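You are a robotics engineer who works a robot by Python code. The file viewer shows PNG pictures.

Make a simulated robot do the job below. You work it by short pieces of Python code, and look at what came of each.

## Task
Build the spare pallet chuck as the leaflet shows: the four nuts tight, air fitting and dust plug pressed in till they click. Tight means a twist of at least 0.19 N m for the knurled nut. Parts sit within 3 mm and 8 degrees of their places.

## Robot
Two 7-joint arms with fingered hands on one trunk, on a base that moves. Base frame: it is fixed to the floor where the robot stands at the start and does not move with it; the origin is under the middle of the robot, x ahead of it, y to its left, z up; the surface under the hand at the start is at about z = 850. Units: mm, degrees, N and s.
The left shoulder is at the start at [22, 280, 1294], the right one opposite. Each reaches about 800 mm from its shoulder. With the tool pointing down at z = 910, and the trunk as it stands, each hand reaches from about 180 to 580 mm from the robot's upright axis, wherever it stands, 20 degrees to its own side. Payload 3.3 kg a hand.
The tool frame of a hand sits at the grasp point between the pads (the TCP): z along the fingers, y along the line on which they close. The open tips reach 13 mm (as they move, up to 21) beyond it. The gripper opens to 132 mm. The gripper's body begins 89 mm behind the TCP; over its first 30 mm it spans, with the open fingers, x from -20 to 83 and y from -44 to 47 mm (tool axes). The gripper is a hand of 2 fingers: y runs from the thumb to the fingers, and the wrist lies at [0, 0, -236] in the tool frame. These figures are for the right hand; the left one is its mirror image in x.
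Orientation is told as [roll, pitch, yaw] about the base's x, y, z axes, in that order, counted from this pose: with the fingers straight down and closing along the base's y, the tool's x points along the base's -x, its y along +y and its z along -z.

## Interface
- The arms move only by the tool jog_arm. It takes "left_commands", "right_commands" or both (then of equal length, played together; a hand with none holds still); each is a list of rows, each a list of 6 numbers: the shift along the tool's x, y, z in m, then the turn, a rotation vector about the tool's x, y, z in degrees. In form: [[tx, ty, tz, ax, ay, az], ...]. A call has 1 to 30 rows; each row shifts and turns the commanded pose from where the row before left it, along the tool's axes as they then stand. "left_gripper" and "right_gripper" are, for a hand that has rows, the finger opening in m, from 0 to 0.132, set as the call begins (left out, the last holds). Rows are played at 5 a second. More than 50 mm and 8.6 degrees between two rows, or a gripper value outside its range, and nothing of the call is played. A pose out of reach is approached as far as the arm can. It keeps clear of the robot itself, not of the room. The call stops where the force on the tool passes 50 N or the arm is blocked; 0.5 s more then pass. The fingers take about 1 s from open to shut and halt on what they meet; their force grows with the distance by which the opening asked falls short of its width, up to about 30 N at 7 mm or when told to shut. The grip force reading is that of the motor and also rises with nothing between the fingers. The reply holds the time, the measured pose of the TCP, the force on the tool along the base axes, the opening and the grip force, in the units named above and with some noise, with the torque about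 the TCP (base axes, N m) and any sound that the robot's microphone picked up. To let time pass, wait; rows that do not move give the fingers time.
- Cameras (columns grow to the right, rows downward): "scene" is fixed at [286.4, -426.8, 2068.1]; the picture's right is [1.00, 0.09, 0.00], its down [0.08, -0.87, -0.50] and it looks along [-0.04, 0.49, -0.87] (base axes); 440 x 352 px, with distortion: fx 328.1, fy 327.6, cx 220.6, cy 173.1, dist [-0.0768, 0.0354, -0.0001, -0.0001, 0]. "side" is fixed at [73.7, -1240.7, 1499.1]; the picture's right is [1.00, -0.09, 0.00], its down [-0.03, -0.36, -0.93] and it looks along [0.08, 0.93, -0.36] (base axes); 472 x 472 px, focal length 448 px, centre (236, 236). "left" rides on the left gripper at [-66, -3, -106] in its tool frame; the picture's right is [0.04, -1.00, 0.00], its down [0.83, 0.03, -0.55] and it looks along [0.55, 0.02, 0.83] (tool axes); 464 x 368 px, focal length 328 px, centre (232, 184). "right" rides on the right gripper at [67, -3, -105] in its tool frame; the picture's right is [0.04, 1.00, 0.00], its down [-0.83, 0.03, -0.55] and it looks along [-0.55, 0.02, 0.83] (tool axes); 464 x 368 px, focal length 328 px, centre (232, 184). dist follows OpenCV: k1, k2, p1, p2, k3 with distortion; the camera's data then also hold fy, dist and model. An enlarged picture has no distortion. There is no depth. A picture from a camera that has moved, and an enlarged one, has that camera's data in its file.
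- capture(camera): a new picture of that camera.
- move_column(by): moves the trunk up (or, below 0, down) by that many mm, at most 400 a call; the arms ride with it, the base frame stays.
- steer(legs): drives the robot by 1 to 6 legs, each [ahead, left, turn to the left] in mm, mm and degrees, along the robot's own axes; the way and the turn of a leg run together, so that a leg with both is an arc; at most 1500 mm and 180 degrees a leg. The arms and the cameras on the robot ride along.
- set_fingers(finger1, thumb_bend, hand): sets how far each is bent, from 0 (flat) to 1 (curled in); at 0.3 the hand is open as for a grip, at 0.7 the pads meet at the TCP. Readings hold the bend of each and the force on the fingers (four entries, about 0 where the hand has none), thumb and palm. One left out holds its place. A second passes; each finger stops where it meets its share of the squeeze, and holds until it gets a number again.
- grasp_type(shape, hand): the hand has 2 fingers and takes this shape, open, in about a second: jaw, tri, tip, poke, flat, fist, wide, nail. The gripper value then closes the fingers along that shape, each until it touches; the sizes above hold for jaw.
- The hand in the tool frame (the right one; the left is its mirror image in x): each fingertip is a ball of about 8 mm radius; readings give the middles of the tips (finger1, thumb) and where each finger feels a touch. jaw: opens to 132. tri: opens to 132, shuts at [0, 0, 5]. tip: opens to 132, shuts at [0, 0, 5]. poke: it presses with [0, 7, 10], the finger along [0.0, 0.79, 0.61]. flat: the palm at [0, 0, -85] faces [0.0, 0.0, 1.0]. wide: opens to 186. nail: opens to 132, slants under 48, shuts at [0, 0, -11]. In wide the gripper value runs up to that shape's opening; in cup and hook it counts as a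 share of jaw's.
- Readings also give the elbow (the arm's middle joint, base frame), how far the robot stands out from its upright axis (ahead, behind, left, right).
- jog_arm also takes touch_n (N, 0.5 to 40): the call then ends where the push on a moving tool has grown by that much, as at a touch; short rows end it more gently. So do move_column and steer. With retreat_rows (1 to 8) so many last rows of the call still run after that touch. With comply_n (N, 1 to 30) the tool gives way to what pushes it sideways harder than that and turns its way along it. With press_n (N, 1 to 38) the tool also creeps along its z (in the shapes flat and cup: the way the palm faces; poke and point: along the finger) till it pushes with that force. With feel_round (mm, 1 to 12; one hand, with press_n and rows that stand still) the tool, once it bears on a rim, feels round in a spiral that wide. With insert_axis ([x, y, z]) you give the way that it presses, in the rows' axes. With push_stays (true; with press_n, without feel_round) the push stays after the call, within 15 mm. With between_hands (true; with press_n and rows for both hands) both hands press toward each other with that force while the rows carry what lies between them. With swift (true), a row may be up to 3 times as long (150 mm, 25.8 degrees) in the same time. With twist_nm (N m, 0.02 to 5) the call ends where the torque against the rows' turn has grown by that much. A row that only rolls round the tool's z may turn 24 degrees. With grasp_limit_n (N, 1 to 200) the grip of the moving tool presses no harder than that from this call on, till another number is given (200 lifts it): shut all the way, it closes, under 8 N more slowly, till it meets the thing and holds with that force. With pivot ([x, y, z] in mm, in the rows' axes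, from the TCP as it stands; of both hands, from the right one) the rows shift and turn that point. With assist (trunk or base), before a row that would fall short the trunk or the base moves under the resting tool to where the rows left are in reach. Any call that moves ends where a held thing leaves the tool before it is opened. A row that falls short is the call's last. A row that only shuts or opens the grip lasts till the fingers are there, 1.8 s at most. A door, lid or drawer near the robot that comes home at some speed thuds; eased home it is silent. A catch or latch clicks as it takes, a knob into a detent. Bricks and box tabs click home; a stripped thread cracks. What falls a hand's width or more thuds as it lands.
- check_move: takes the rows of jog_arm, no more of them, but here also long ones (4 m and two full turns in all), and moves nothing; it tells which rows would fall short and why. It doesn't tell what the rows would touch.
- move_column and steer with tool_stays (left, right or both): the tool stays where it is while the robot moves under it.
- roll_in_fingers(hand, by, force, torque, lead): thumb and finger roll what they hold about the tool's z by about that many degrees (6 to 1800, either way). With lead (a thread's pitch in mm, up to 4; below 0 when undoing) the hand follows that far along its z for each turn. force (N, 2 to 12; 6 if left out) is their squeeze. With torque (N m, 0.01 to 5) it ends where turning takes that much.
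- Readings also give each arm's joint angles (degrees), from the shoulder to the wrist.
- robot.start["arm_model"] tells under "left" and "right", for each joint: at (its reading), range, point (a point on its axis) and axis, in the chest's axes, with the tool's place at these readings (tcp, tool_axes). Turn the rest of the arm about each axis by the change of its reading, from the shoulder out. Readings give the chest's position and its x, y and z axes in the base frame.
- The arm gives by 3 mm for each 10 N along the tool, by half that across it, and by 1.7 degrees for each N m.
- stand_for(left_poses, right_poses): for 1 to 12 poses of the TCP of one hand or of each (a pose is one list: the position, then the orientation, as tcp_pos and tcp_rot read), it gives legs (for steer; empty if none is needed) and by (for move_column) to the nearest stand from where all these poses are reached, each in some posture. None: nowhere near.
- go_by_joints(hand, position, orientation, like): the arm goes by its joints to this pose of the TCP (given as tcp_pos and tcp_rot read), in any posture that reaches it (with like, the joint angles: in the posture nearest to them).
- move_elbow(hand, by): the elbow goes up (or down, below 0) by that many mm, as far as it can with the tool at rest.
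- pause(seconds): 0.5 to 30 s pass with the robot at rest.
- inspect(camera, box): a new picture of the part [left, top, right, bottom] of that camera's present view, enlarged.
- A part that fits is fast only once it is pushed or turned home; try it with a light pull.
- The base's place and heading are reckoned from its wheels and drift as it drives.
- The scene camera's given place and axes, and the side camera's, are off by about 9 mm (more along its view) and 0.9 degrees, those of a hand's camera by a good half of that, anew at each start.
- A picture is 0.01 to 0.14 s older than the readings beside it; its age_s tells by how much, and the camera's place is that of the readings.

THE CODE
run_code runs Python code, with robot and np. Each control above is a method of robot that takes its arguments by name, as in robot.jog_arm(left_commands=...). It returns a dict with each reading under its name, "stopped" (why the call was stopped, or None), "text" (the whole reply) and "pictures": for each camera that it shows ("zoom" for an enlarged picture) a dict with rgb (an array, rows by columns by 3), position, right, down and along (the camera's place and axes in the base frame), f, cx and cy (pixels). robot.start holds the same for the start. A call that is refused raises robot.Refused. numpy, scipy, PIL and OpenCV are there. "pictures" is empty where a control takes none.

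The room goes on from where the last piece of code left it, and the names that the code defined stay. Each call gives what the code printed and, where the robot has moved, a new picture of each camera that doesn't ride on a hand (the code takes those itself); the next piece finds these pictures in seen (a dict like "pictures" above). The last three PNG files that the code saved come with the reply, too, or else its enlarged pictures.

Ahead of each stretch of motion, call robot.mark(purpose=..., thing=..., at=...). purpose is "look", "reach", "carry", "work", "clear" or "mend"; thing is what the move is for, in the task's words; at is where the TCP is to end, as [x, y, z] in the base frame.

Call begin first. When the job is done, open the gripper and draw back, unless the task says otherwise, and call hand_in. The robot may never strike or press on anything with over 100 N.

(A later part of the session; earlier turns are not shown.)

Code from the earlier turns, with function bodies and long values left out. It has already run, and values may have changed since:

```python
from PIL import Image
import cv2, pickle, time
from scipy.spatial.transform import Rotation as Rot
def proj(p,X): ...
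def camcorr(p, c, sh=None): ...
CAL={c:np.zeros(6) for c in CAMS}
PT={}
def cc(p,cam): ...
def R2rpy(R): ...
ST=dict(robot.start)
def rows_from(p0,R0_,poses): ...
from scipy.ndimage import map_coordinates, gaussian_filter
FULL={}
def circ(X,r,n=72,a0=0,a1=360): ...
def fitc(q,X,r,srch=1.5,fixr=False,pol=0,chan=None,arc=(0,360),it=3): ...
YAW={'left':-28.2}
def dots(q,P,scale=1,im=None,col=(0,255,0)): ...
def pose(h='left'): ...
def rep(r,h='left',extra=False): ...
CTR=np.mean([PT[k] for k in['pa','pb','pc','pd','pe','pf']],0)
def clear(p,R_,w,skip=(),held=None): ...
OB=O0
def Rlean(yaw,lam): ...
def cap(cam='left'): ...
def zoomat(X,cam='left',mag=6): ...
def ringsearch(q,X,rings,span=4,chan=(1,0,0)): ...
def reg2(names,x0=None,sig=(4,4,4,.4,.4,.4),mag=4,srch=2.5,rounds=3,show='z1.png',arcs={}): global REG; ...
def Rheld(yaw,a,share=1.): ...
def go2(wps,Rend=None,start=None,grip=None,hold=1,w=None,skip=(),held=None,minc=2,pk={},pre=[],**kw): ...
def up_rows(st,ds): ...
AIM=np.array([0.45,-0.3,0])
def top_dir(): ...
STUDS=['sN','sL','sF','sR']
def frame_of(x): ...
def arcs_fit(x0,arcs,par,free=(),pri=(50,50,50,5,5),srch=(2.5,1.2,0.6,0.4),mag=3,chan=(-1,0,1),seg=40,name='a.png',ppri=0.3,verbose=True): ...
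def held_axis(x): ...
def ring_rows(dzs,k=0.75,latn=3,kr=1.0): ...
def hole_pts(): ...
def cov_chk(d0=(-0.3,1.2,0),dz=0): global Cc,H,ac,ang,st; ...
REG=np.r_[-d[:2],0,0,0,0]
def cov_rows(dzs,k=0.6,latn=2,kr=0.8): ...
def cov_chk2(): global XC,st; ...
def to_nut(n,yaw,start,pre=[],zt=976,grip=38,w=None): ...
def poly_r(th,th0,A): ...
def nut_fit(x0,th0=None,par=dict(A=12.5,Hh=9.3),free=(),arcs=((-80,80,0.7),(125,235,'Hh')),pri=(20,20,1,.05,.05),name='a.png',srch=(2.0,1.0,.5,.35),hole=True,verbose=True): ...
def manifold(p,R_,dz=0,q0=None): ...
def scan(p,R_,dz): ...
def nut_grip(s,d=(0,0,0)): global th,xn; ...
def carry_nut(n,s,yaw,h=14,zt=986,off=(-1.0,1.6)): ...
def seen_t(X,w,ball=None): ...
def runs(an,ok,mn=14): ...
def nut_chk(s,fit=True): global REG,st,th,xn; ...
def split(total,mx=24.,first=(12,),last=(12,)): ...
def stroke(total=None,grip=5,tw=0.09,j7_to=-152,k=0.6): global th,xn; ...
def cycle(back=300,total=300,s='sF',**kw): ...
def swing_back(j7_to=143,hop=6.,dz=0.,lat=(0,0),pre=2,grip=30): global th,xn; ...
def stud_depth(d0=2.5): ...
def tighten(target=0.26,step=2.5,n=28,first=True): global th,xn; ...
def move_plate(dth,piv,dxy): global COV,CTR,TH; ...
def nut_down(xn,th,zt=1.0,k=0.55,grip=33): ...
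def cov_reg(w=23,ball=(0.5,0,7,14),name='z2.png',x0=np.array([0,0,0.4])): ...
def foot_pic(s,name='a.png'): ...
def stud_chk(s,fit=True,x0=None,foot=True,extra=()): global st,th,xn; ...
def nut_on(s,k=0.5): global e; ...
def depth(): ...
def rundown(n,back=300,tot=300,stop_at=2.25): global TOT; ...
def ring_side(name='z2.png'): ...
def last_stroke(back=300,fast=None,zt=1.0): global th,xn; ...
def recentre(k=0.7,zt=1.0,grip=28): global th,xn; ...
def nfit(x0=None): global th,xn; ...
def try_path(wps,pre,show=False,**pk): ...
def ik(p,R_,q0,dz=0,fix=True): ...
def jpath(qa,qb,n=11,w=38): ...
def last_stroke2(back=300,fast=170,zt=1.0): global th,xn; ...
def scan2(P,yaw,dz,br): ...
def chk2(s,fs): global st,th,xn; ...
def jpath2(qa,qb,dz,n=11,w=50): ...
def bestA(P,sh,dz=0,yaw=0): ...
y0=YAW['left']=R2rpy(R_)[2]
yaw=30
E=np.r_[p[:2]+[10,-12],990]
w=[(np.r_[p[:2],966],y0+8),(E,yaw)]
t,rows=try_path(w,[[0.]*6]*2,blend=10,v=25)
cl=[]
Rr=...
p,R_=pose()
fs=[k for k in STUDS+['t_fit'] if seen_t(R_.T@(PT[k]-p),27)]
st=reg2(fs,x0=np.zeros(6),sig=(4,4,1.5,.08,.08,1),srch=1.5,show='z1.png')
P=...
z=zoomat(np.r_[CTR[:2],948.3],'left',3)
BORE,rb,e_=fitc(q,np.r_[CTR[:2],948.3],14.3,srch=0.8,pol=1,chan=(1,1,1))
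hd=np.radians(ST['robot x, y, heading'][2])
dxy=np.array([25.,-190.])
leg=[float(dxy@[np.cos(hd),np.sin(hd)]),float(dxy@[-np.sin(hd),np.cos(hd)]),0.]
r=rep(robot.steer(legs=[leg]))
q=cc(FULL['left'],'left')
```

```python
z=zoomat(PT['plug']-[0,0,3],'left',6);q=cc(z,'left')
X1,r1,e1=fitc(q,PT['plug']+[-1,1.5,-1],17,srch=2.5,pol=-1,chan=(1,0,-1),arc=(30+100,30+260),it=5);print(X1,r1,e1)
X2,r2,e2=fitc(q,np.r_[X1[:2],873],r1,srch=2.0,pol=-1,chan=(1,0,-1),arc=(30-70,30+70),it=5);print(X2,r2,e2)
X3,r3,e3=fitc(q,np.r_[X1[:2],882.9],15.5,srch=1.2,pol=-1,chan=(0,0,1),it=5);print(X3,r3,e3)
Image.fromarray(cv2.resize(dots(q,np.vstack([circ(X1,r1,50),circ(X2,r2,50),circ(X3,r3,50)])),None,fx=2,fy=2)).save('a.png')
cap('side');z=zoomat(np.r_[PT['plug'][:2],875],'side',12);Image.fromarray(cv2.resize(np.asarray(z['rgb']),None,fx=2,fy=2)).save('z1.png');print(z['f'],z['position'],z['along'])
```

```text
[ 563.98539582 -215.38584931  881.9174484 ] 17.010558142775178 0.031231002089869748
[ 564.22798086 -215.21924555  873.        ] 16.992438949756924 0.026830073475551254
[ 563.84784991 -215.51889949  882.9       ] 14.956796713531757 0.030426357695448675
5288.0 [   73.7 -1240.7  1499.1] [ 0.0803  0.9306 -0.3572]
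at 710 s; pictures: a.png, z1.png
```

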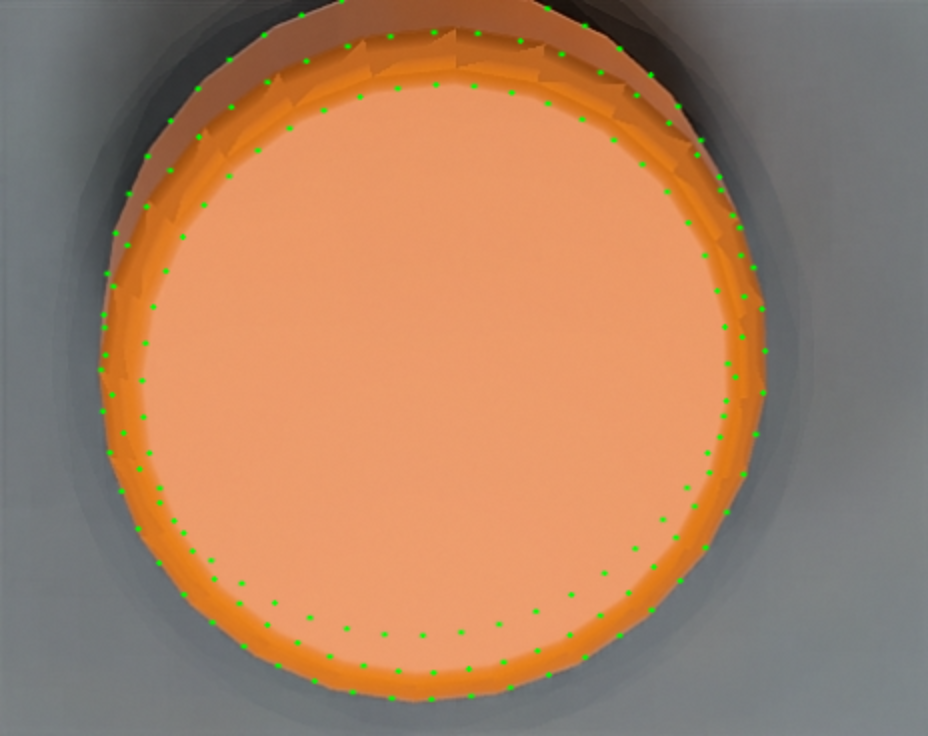

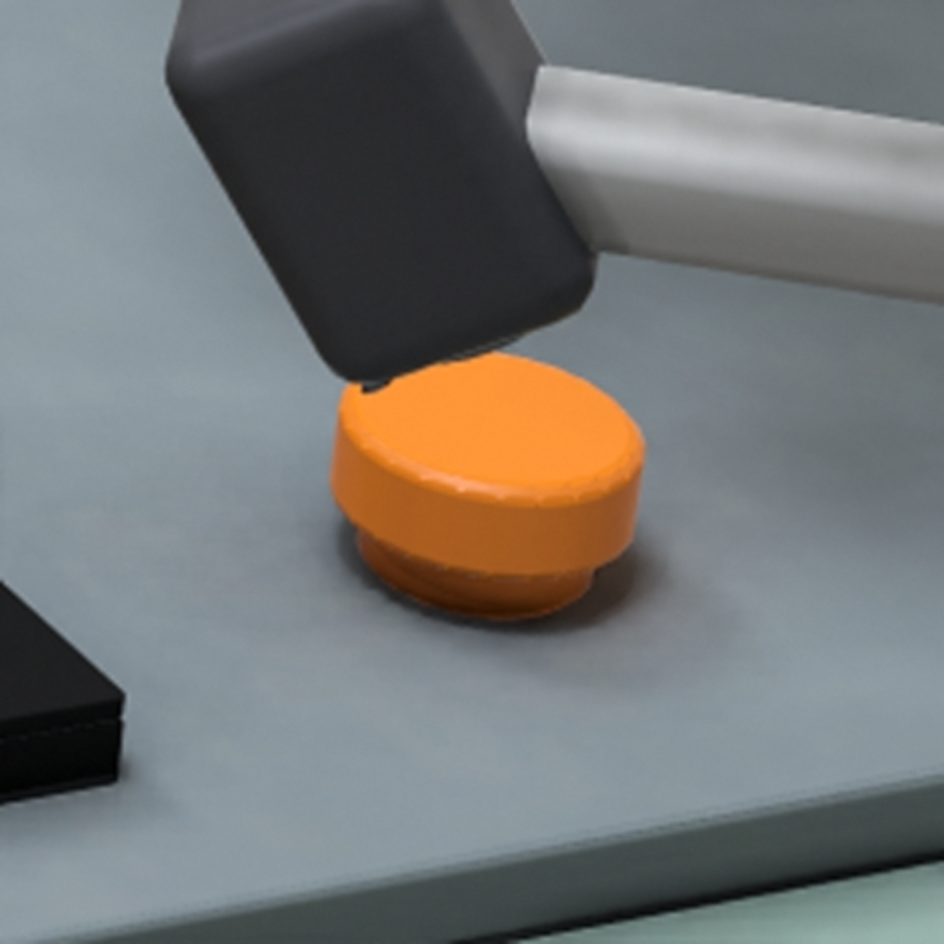

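```python
PL=np.r_[564.0,-215.4,882.4];OB['plug']=(PL[:2].copy(),17,882.5)
PARC=[('R',1.3,-60,60,-1),('R','h',130,230,-1)];PP=dict(R=17.0,h=10.0)
def plug_fit(x0,pri=(20,20,2,.01,.01),srch=(2.5,1.2,.6,.4),arcs=None,name='a.png'):
    x,_=arcs_fit(x0,arcs or PARC,PP,pri=pri,srch=srch,mag=4,chan=(1,0,-1),name=name);return x
p,R_=pose();yaw=30;Rg=Rlean(yaw,0);E=PL+[0,0,25]-Rg@AIM
r=go2([(np.r_[E[:2],945],yaw),(E,yaw)],grip=48,skip=('plug',),pk=dict(blend=25,v=32,ramp=1.5),minc=4)
p,R_=pose();a=R_.T@[0,0,-1.];t=R_.T@(PL-p);print(t)
xp=plug_fit(np.r_[t,np.degrees(a[:2])]);print(p+R_@xp[:3])
```

```text
t 711.2 stop None | cam-tcp [ 566.  -214.   908.1] [ 0.1  0.1 29.8] read [564.5, -213.1, 905.5] | F [0.4, -0.4, 0.6] T [-0.02, 0.0, 0.0] | w 46.8 gf 0.0 tips [[-0.6, 30.4, 5.8], [0.1, -32.3, 4.5]] ff [0.1, 0.1, 0.0, 0.1, 0.0, 0.0]
   rows 6 clear (99, None, 0) err [1.7 0.9 0.7] q [-41.2, 131.0, 14.9, 119.1, -46.2, 10.0, -69.2]
[ 2.35850697 -0.28866469 25.66606226]
  fit [ 0.27 -1.19 22.17 -0.13 -0.14] {} med 0.038 n 125
[ 566.26987964 -215.14685332  885.89392019]
at 711 s; pictures: scene, side, a.png
```

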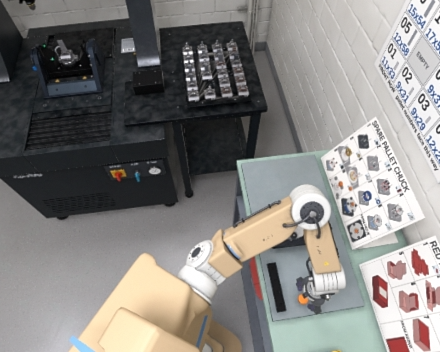

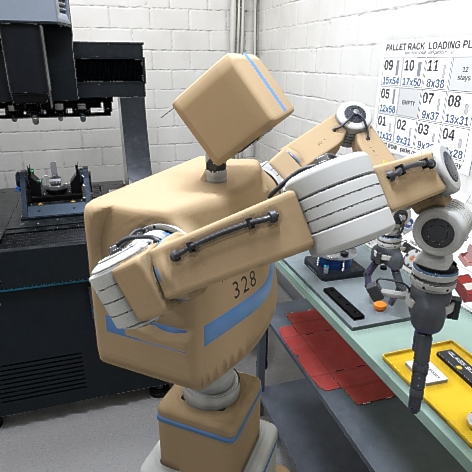

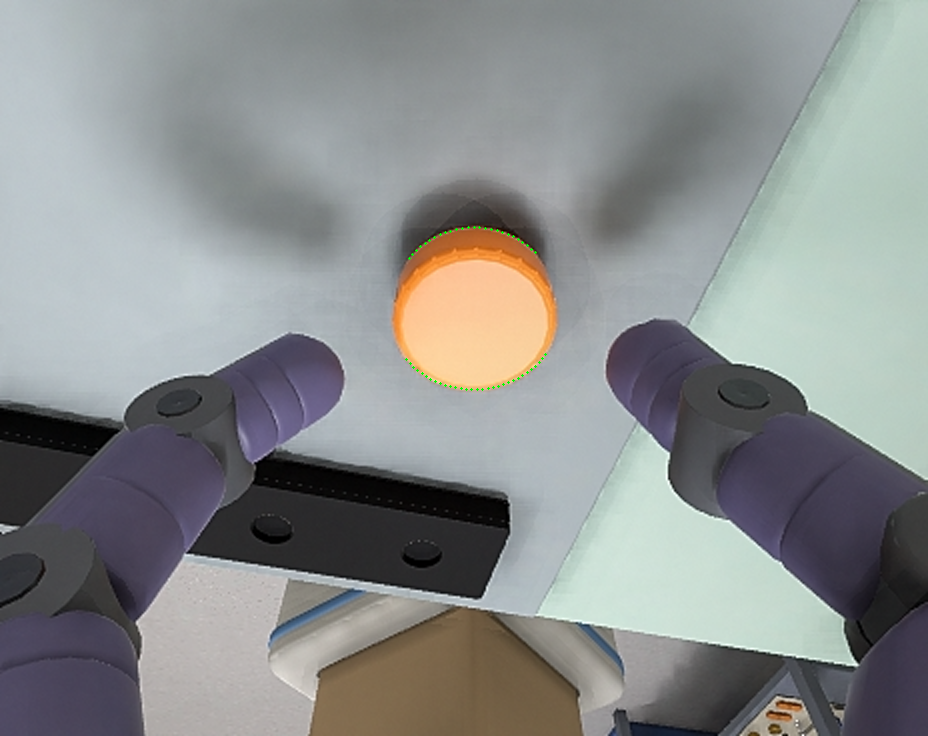

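```python
z=zoomat(PL-[0,0,3],'left',4.2);q=cc(z,'left')
for zz in (881,882.4,884):
    X3,r3,e3=fitc(q,np.r_[PL[:2],zz],15.0,srch=1.5,pol=-1,chan=(0,0,1),it=5);print(X3.round(2),round(r3,2),e3)
X3,r3,e3=fitc(q,PL,15.0,srch=1.5,pol=-1,chan=(0,0,1),it=5)
P=np.vstack([circ(X3,r3,50),circ(X3-[0,0,1.3],17,50),circ(X3-[0,0,10],17,50)])
Image.fromarray(cv2.resize(dots(q,P),None,fx=2,fy=2)).save('a.png')
for dz_,arc in ((0.5,(150,270)),(1.0,(150,270)),(1.5,(150,270)),(10,(-25,85)),(11,(-25,85)),(12,(-25,85))):
    print(dz_,fitc(q,X3-[0,0,dz_],17,srch=1.5,pol=-1,chan=(1,0,-1),arc=arc,it=5,fixr=True)[0][:2]-X3[:2],fitc(q,X3-[0,0,dz_],17,srch=1.5,pol=-1,chan=(1,0,-1),arc=(arc[0]-25,arc[1]+25),it=5)[1])
```

```text
[ 563.54 -216.76  881.  ] 15.37 0.036640451993051666
[ 564.25 -216.36  882.4 ] 15.2 0.03654422437233458
[ 565.06 -215.89  884.  ] 14.99 0.03580683993184841
0.5 [0.26532384 0.2173016 ] 17.183271219964315
1.0 [-0.0629279   0.04034947] 17.255113827035647
1.5 [-0.38956886 -0.13610905] 17.326969393204106
10 [0.91535616 0.50013664] 17.188424982118974
11 [0.59795803 0.292769  ] 17.321976825349946
12 [0.27764893 0.09500337] 17.45504684427354
at 711 s; pictures: a.png
```

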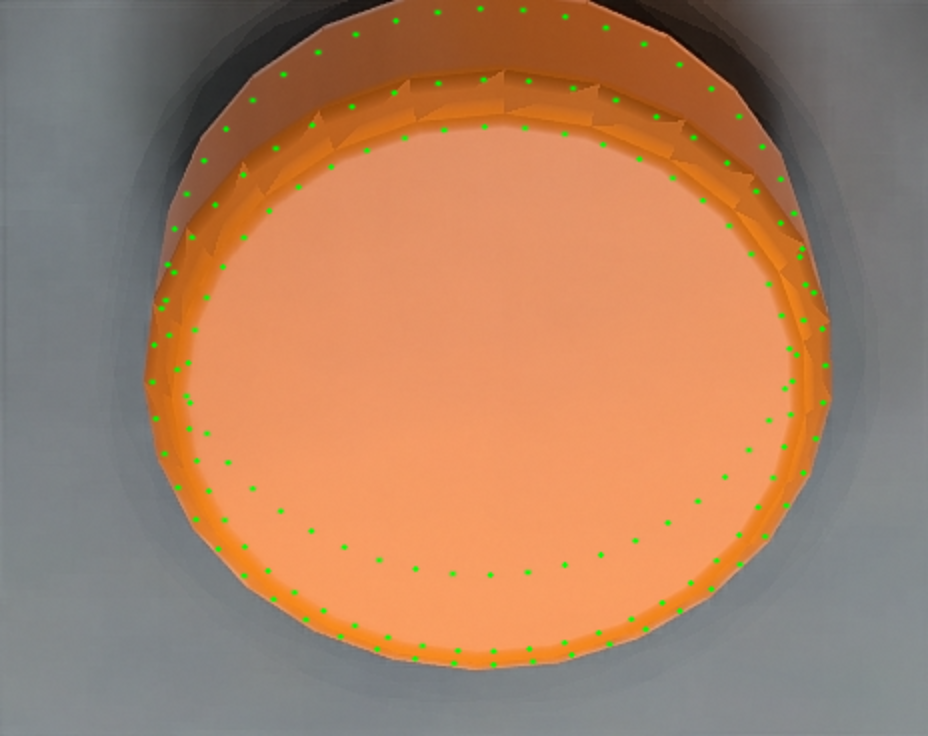

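```python
p,R_=pose();a=R_.T@[0,0,-1.];t=R_.T@(np.r_[564.1,-216.4,882.1]-p)
PARC=[('rt',0.,0,360,-1,(0,0,1)),('R',1.3,-75,75,-1),('R','h',115,245,-1)]
xp,PP=arcs_fit(np.r_[t,np.degrees(a[:2])],PARC,dict(R=17.4,h=11.,rt=15.2),free=('R','h','rt'),pri=(20,20,.001,.001,.001),srch=(1.2,.6,.4),mag=4,chan=(1,0,-1),ppri=0.01)
print(PP)
C=p+R_@np.array([0.55*(xp[0]-AIM[0])+AIM[0],0.55*(xp[1]-AIM[1])+AIM[1],xp[2]]);Rr=Rlean(30,0);rv=Rot.from_matrix(R_.T@Rr).as_rotvec()
Pe=C-Rr@np.array([AIM[0],AIM[1],0.6]);poses=[]
for s,u in ((0.22,0.4),(0.58,0.8),(0.88,1),(1,1),(1,1)): poses.append((np.r_[(p+(Pe-p)*u)[:2],(p+(Pe-p)*s)[2]],R_@Rot.from_rotvec(rv*u).as_matrix()))
rows=rows_from(p,R_,poses);c_=robot.check_move(left_commands=rows)['text'];assert 'every row is in reach' in c_,c_
r=rep(robot.jog_arm(left_commands=rows,left_gripper=0.044));print(r['left_joint angles'])
p,R_=pose();a=R_.T@[0,0,-1.]
xp=plug_fit(np.r_[AIM[:2],0.6,np.degrees(a[:2])],pri=(20,20,3,.01,.01),srch=(2,1,.6,.4))
```

```text
fit [ 2.79 -1.22 25.96 -0.13 -0.14] {'R': 17.29, 'h': 11.94, 'rt': 15.25} med 0.037 n 348
{'R': np.float64(17.29293967835077), 'h': np.float64(11.940045592607738), 'rt': np.float64(15.249138699548263)}
t 712.3 stop None | cam-tcp [ 562.2 -216.9  881.9] [-0.1 -0.3 30.2] read [561.5, -216.2, 879.8] | F [-0.1, 0.2, 0.7] T [0.03, 0.0, 0.0] | w 44.0 gf 0.1 tips [[0.1, 29.8, 4.7], [-0.3, -31.2, 4.6]] ff [0.1, 0.1, 0.1, 0.1, 0.0, 0.1]
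[-46.9, 131.2, 15.6, 118.6, -43.3, 5.7, -68.2]
  fit [-0.84 -0.56 -0.8   0.27  0.15] {} med 0.039 n 345
at 712 s; pictures: scene, side, a.png
```

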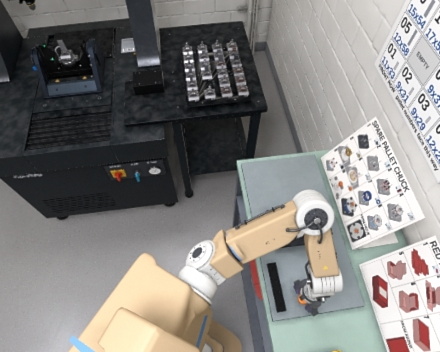

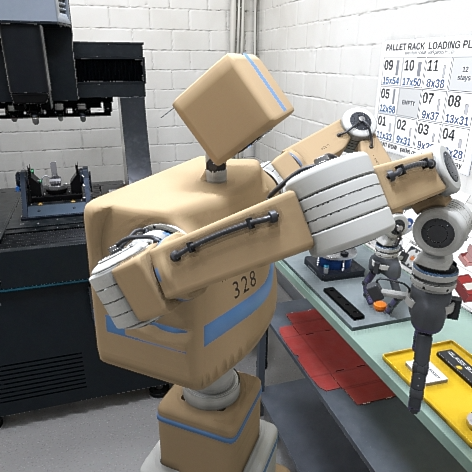

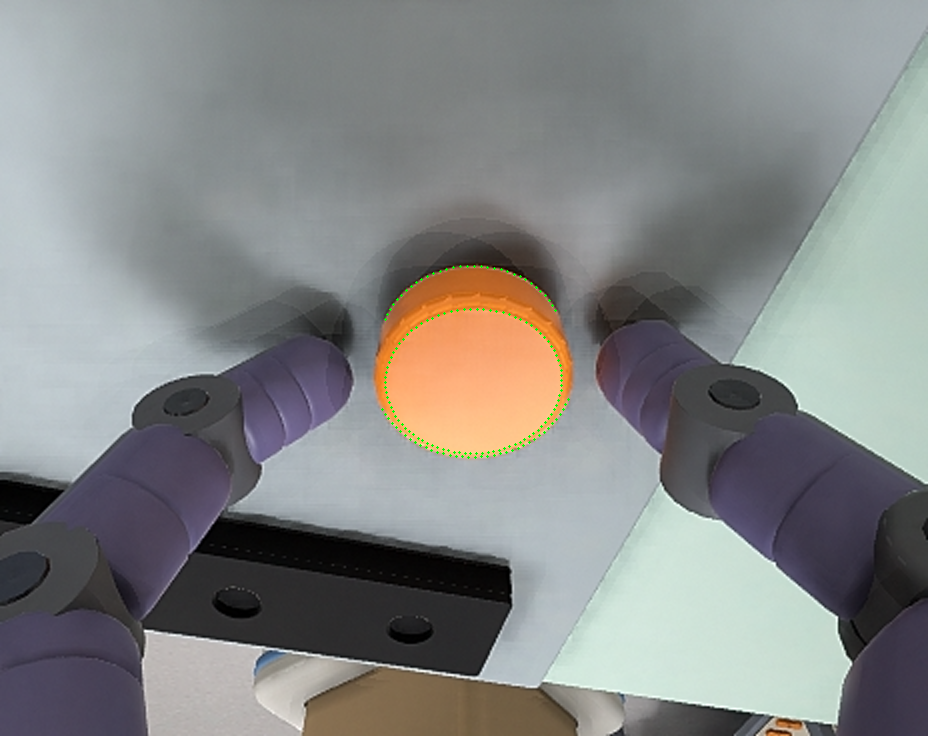

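```python
cap('side');z=zoomat(np.r_[564,-216,880],'side',8);Image.fromarray(cv2.resize(np.asarray(z['rgb']),None,fx=2,fy=2,interpolation=cv2.INTER_CUBIC)).save('z1.png')
zs=z;print({k:z[k] for k in ('f','cx','cy','right','down','along')},z['rgb'].shape)
cap('scene');z=zoomat(np.r_[564,-216,880],'scene',8);Image.fromarray(cv2.resize(np.asarray(z['rgb']),None,fx=2,fy=2,interpolation=cv2.INTER_CUBIC)).save('z2.png')
```

```text
{'f': 3585.1, 'cx': -912.0, 'cy': -312.0, 'right': array([ 0.9963, -0.086 ,  0.    ]), 'down': array([-0.0307, -0.3558, -0.934 ]), 'along': array([ 0.0803,  0.9306, -0.3572])} (472, 472, 3)
at 712 s; pictures: z1.png, z2.png
```

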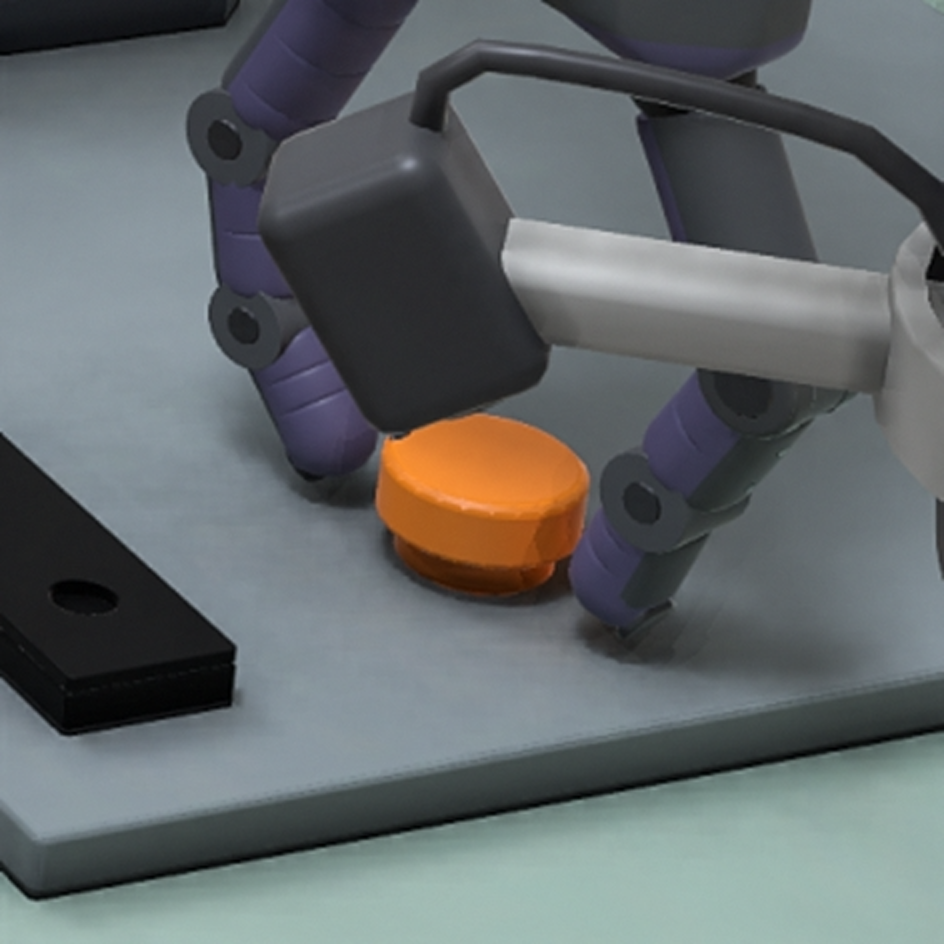

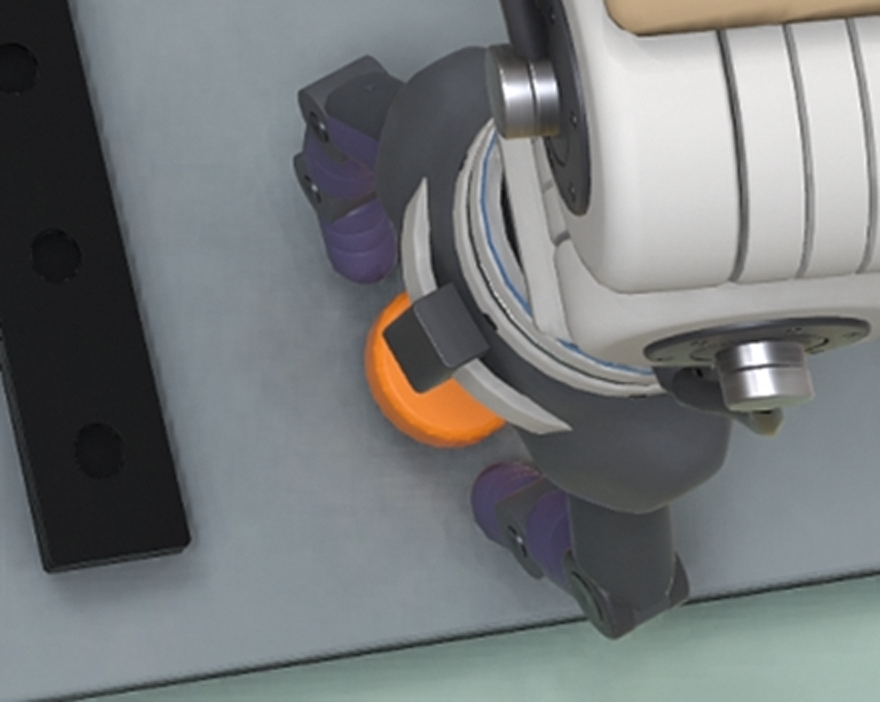

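```python
I=cv2.resize(np.asarray(zs['rgb']).astype('uint8'),None,fx=4,fy=4,interpolation=cv2.INTER_CUBIC)
imc=gaussian_filter(np.asarray(zs['rgb']).astype(float)@[1,0,-1],0.7)
X0=np.r_[564,-216,883.];uv0=proj(zs,X0);print(uv0)
# silhouette of head + stem against the mat
m=(imc>35).astype('uint8');m[:208]=0;m[:,:185]=0;m[:,300:]=0;m[300:]=0
cs=max(cv2.findContours(cv2.resize(imc,None,fx=4,fy=4,interpolation=cv2.INTER_CUBIC).__gt__(45).astype('uint8'),cv2.RETR_EXTERNAL,cv2.CHAIN_APPROX_NONE)[0],key=len)[:,0]
print(cs.min(0)/4,cs.max(0)/4)
off=np.array([487/2,458/2])-uv0
def dr(r,d,col):
    for u,v in (proj(zs,circ(X0-[0,0,d],r,70))+off)*4: cv2.circle(I,(int(round(u)),int(round(v))),1,col,-1)
dr(15,0,(0,255,0));dr(17,2,(0,0,255));dr(17,12,(0,255,255));dr(13,20,(255,255,255))
Image.fromarray(cv2.resize(I[760:1240,700:1240],None,fx=2,fy=2)).save('z1.png')
```

```text
[271.26773659 266.67722107]
[187.5 206.5] [294.75 296.5 ]
at 712 s; pictures: z1.png
```

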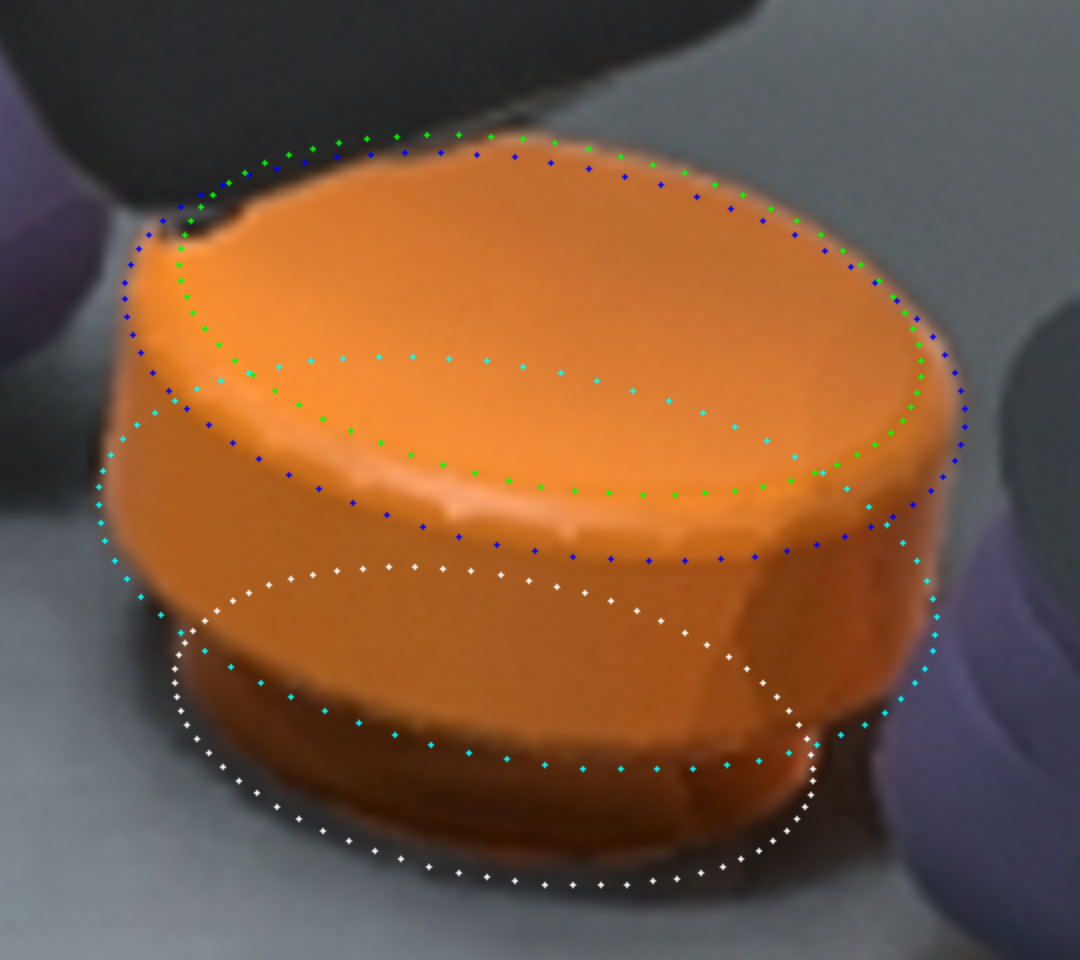

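```python
PP={k:v*0.983 for k,v in PP.items()};print(PP)
p,R_=pose();a=R_.T@[0,0,-1.]
xp=plug_fit(np.r_[-1.9,-0.6,-2.5,np.degrees(a[:2])],pri=(20,20,3,.01,.01),srch=(1,.6,.4))
d_=(xp[:3]-[AIM[0],AIM[1],0.2])*[0.75,0.5,0.8];print(d_)
r=rep(robot.jog_arm(left_commands=[[float(v/2000) for v in d_]+[0,0,0]]*2+[[0.]*6],left_gripper=0.039))
p,R_=pose();a=R_.T@[0,0,-1.]
xp=plug_fit(np.r_[AIM[:2],0.2,np.degrees(a[:2])],pri=(20,20,3,.01,.01),srch=(2,1,.6,.4))
cap('side');z=zoomat(np.r_[564,-216,880],'side',8);Image.fromarray(cv2.resize(np.asarray(z['rgb']),None,fx=2,fy=2,interpolation=cv2.INTER_CUBIC)).save('z1.png')
```

```text
{'R': np.float64(16.998959703818805), 'h': np.float64(11.737064817533406), 'rt': np.float64(14.989903341655943)}
  fit [-1.98 -0.56 -2.4   0.27  0.15] {} med 0.037 n 345
[-1.81962255 -0.13123979 -2.07786133]
t 713.4 stop None | cam-tcp [ 564.6 -216.5  884.4] [-0.2 -0.2 30.3] read [563.7, -215.1, 882.7] | F [-0.5, 0.2, -0.1] T [0.0, -0.01, 0.02] | w 39.5 gf 0.1 tips [[0.3, 29.1, 5.4], [0.3, -29.2, 4.5]] ff [0.0, 0.0, 0.0, 0.0, 0.1, 0.1]
  fit [-0.61 -0.48  0.42  0.23  0.23] {} med 0.035 n 345
at 713 s; pictures: scene, side, a.png, z1.png
```

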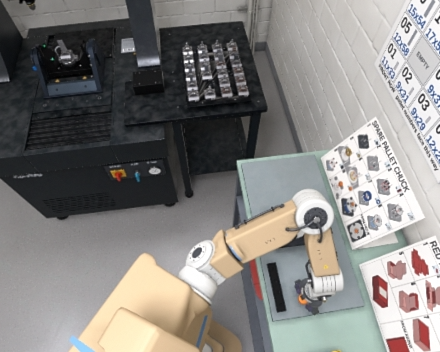

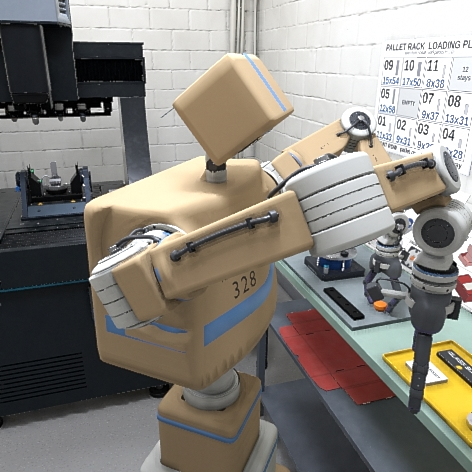

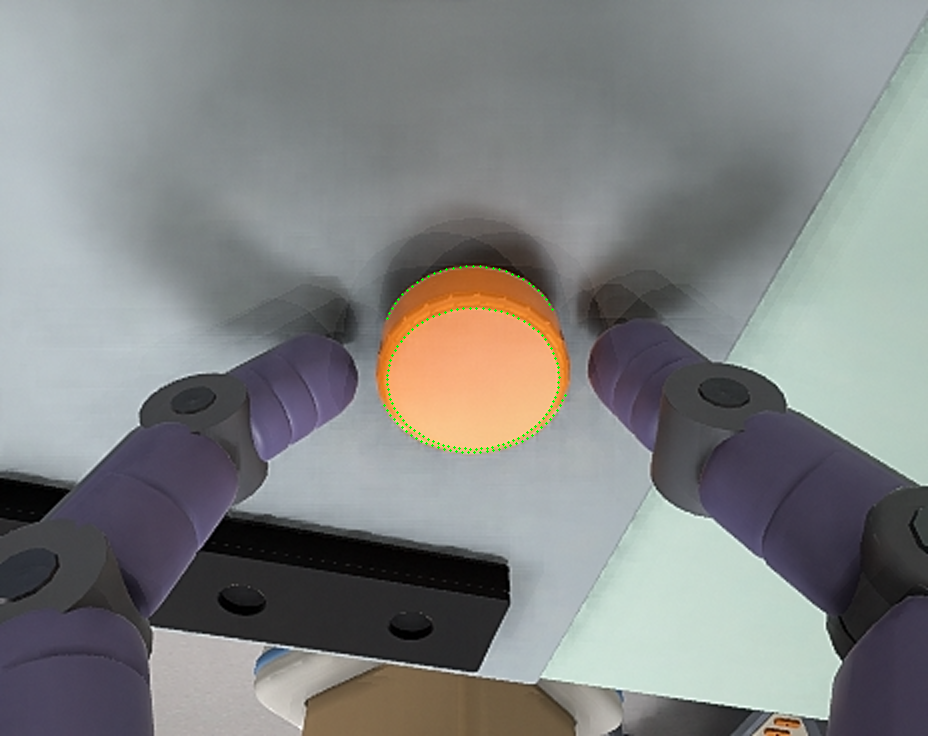

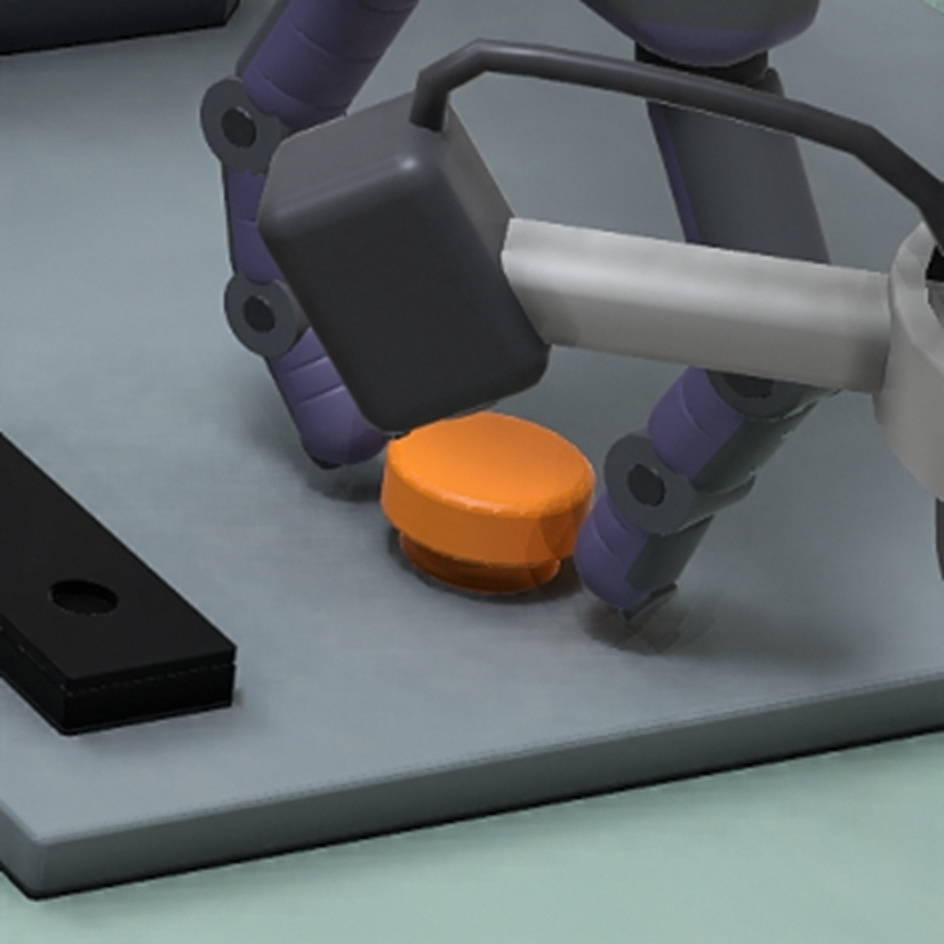

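```python
r=rep(robot.jog_arm(left_commands=[[-0.0008,-0.0001,0.0002,0,0,0]]+[[0.]*6]*3,left_gripper=0.0,grasp_limit_n=5));ff=r['left_finger forces']
PARH=[('rt',0.,-65,65,-1,(0,0,1)),('rt',0.,115,245,-1,(0,0,1)),('R',1.3,-60,60,-1),('R','h',120,240,-1)]
if min(ff[0],ff[4])>2.0:
    robot.mark(purpose='carry',thing='dust plug',at=[float(BORE[0]),float(BORE[1]),962.])
    r=rep(robot.jog_arm(left_commands=up_rows(pose(),[2,4,5])+[[0.]*6]))
xp=plug_fit(np.r_[AIM[:2],0.2,0,0],pri=(20,20,3,2,2),srch=(1.5,1,.6,.4),arcs=PARH)
cap('side');z=zoomat(np.r_[564,-216,880],'side',8);Image.fromarray(cv2.resize(np.asarray(z['rgb']),None,fx=2,fy=2,interpolation=cv2.INTER_CUBIC)).save('z1.png')
```

```text
t 714.6 stop None | cam-tcp [ 564.7 -215.4  885.6] [-0.2 -0.3 30.2] read [564.7, -214.2, 882.3] | F [0.7, 0.3, 0.6] T [-0.01, 0.01, 0.02] | w 29.4 gf 4.8 tips [[0.1, 22.3, 5.6], [-0.2, -23.8, 4.6]] ff [4.7, 0.1, 0.0, 0.1, 4.6, 0.0]
   >> left_mean force: [-0.11, -0.04, 0.2]
   >> left_touch: [[-0.3, 16.5, 5.8], [0.0, -16.6, 5.3]]
t 715.7 stop None | cam-tcp [ 566.1 -214.7  894.6] [-0.1 -0.3 30.2] read [565.0, -212.7, 891.1] | F [0.0, 0.0, -0.1] T [0.02, -0.02, 0.02] | w 29.4 gf 4.7 tips [[0.1, 22.3, 5.6], [-0.2, -23.8, 4.6]] ff [4.7, 0.0, 0.0, 0.0, 4.5, 0.0]
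   >> left_touch: [[-0.3, 16.3, 4.7], [-0.2, -16.5, 4.6]]
  fit [-0.36 -0.88  0.23  0.62  1.27] {} med 0.037 n 285
at 716 s; pictures: scene, side, a.png, z1.png
```

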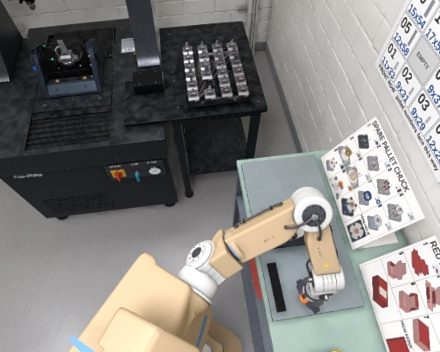

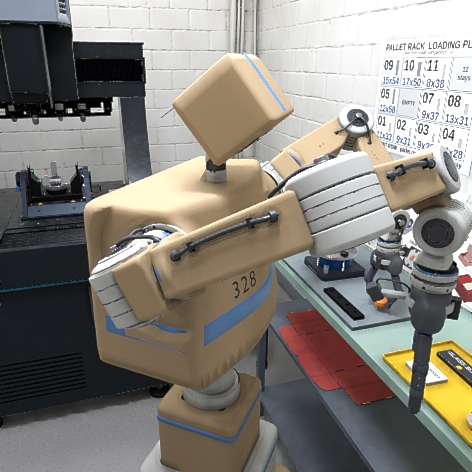

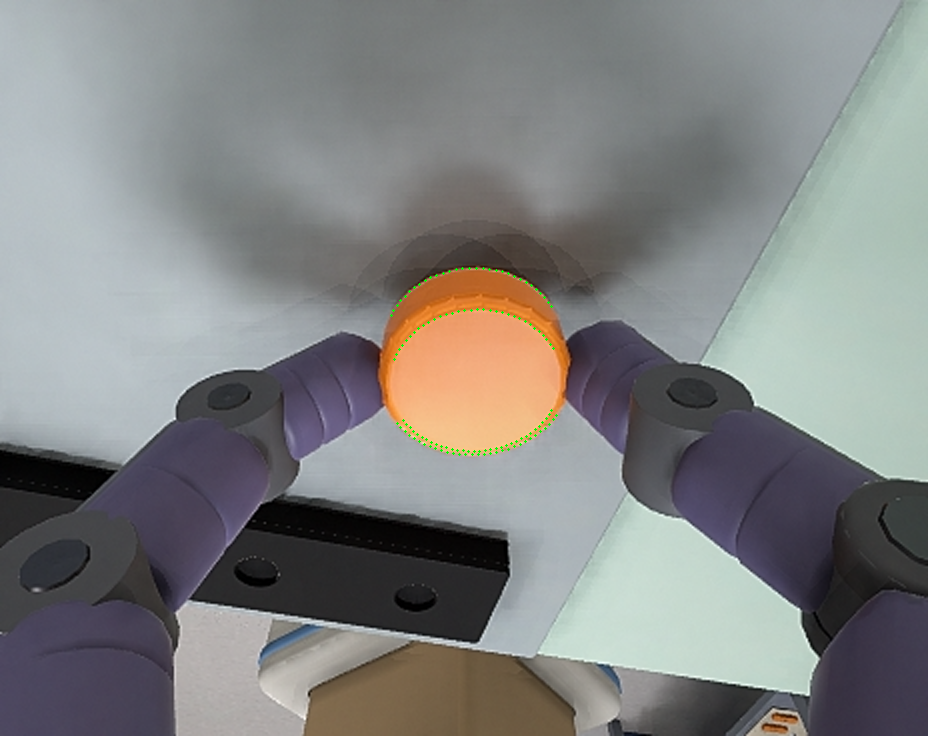

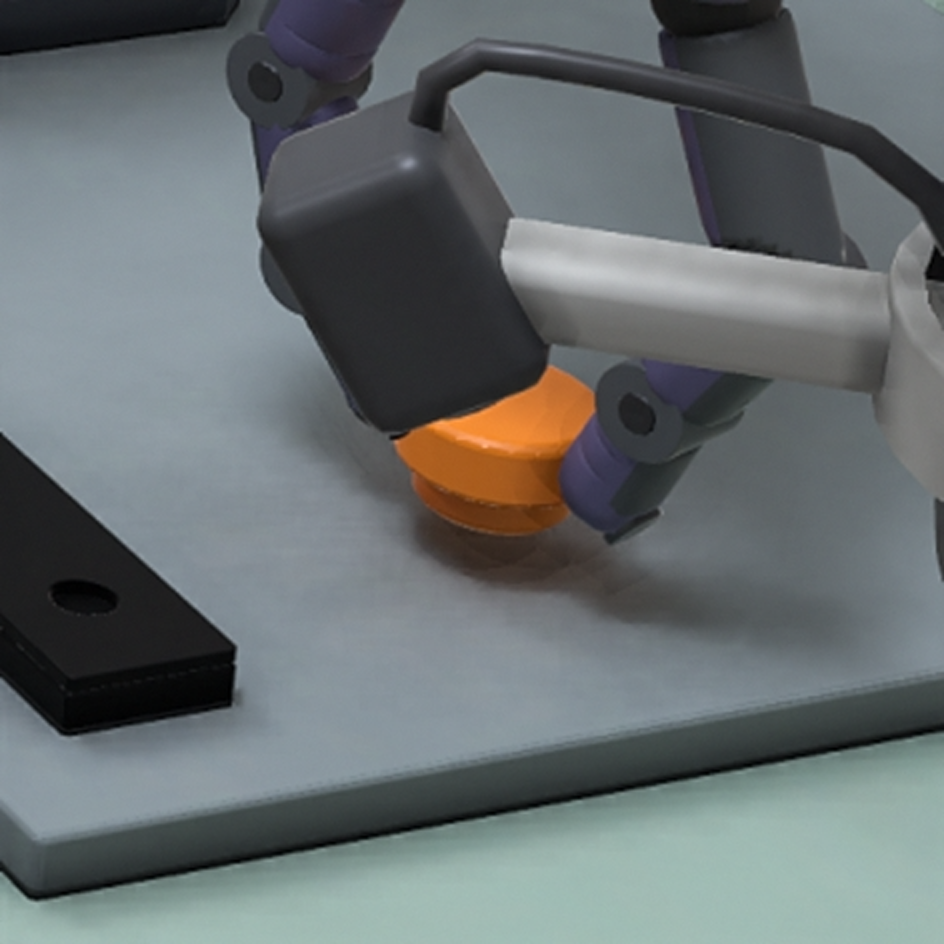

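```python
OB.pop('plug',None);HP=19.0
p,R_=pose();yaw=56;a=held_axis(xp*[1,1,1,0.5,0.5]);Rr=Rheld(yaw,a);B=xp[:3]+a*HP;E=BORE+[0,0,14]-Rr@B;y0=YAW['left'];D=np.linalg.norm(E[:2]-p[:2]);u=1-165/D
r=go2([(np.r_[p[:2]+(E[:2]-p[:2])*u,989],y0+(yaw-y0)*0.4),(np.r_[E[:2]+(p[:2]-E[:2])*(14/D),989],yaw),(E,yaw)],Rr,held=(17,20),w=31,pk=dict(blend=35,v=32,ramp=2.0),minc=5)
xp=plug_fit(xp,pri=(20,20,3,2,2),srch=(2.5,1.5,1,.6,.4),arcs=PARH,name='z2.png')
q=cc(FULL['left'],'left')
P=np.vstack([circ(PT[s],2,12) for s in STUDS]+[circ(BORE,23.3,60),circ(BORE,14.3,60),circ(np.r_[CTR[:2],934.3],67.7,120)])
Image.fromarray(cv2.resize(dots(q,P),None,fx=2,fy=2)).save('a.png')
```

```text
t 719.2 stop None | cam-tcp [514.8  46.8 980. ] [-0.6 -0.3 55.7] read [514.5, 48.9, 977.3] | F [-0.2, 0.2, -0.6] T [-0.02, -0.02, 0.02] | w 29.3 gf 4.5 tips [[0.1, 22.3, 5.6], [-0.2, -23.8, 4.6]] ff [4.5, 0.0, 0.0, 0.0, 4.6, 0.0]
   >> left_touch: [[0.2, 15.8, 5.2], [-0.1, -17.4, 5.2]]
   rows 13 clear (13.1, 'covh', 11) err [ 1.2 -0.9 -1.5] q [26.0, 125.6, -52.1, 106.7, -58.5, 24.0, -96.7]
  fit [-0.54 -0.88  0.17  0.49  1.07] {} med 0.033 n 285
at 719 s; pictures: scene, side, z2.png, a.png
```

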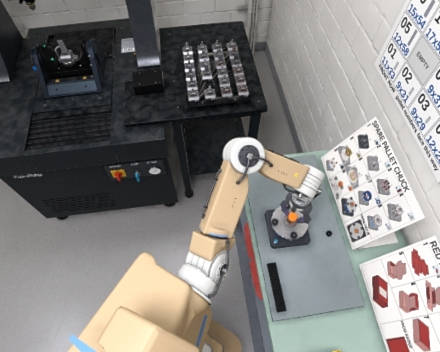

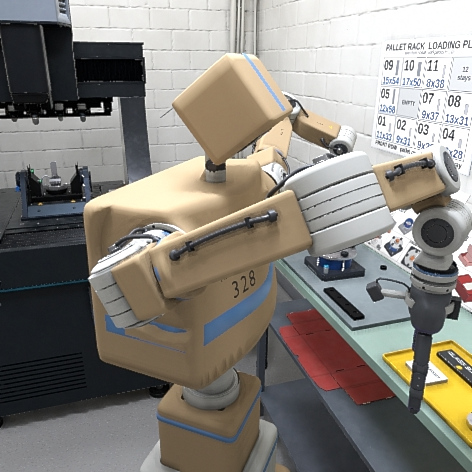

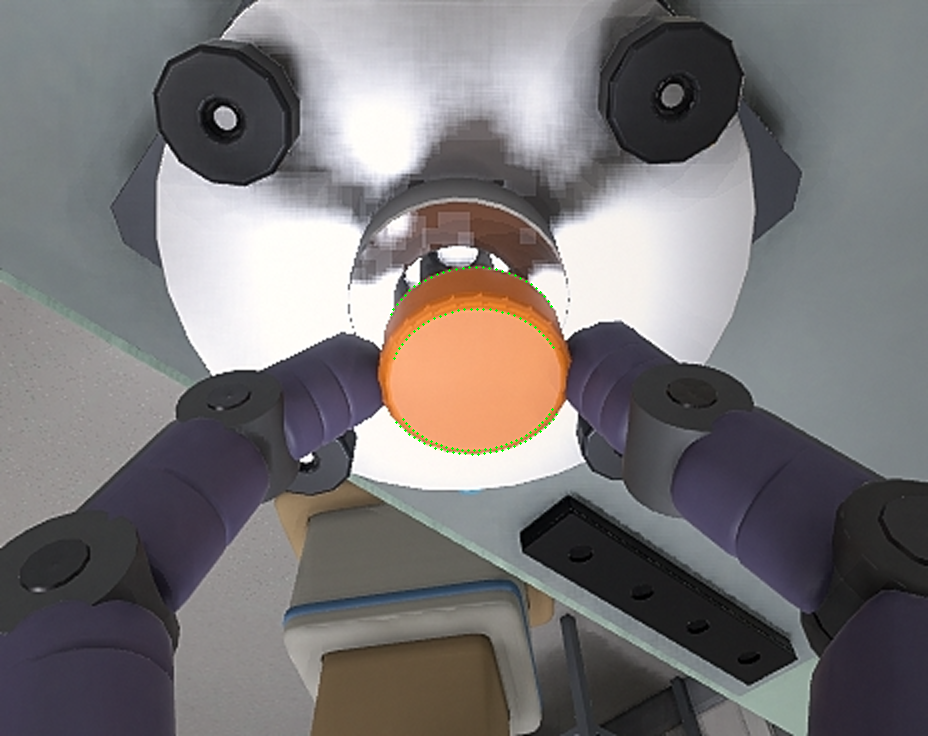

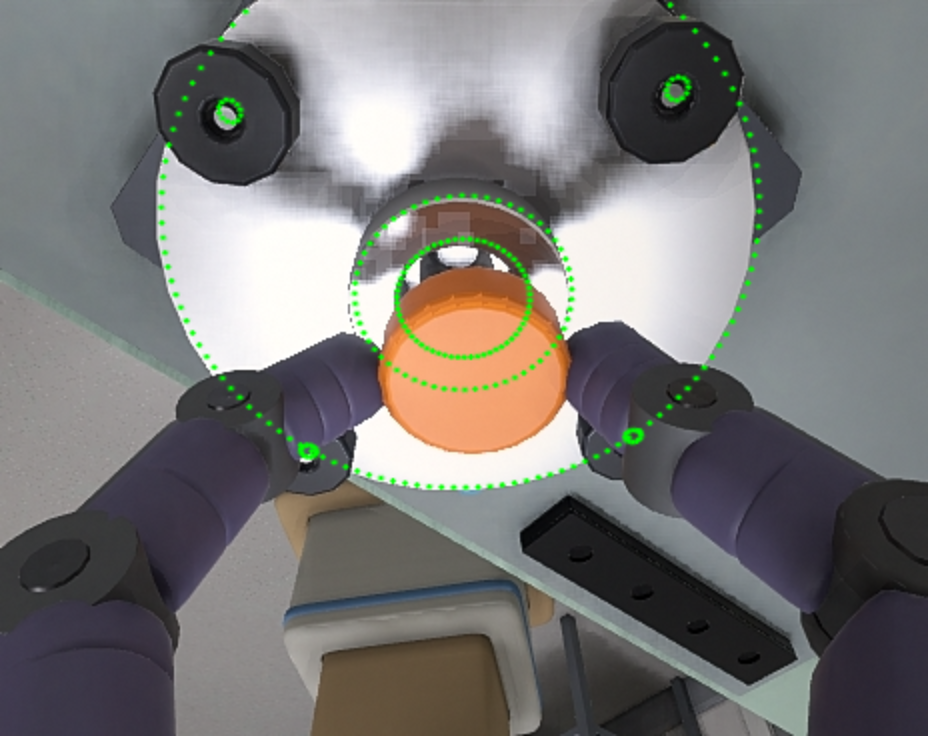

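```python
def plug_chk(x0,fit=True):
    global xp,st
    if fit: xp=plug_fit(xp,pri=(20,20,3,2,2),srch=(1.5,1,.6,.4),arcs=PARH,name=None)
    st=reg2(['sL','sF'],x0=x0,sig=(4,4,1.5,.08,.08,.5),srch=1.3,show='z1.png')
    ax=held_axis(xp);e=st[0]+st[1]@(xp[:3]+ax*HP)-BORE;print('  stem end - bore',e.round(2),'tool',(st[1].T@e).round(2),'tilt',np.degrees((st[1]@ax)[:2]).round(1))
    z=zoomat(BORE,'left',3.2);q=camcorr(z,CAL['left'],REG);Bt=st[0]+st[1]@xp[:3]
    Image.fromarray(cv2.resize(dots(q,np.vstack([circ(BORE,23.5,70),circ(BORE,14.25,50),circ(BORE-[0,0,14],24,70)])),None,fx=2,fy=2)).save('a.png')
    return e
z=zoomat(PT['sL'],'left',3);X,sc=ringsearch(cc(z,'left'),PT['sL'],((2.0,-1),),4.5,np.ones(3)/3);x0=np.r_[(PT['sL']-X)[:2],0,0,0,0];print(x0)
e=plug_chk(x0,fit=False)
```

```text
[1.6  0.35 0.   0.   0.   0.  ]
  reg ['sL', 'sF'] [ 1.38  0.33 -0.47  0.   -0.   -0.04] rms 0.15
  stem end - bore [ 2.52 -0.38 12.08] tool [ -1.17  -2.43 -12.05] tilt [-0.5  0.1]
at 719 s; pictures: z1.png, a.png
```

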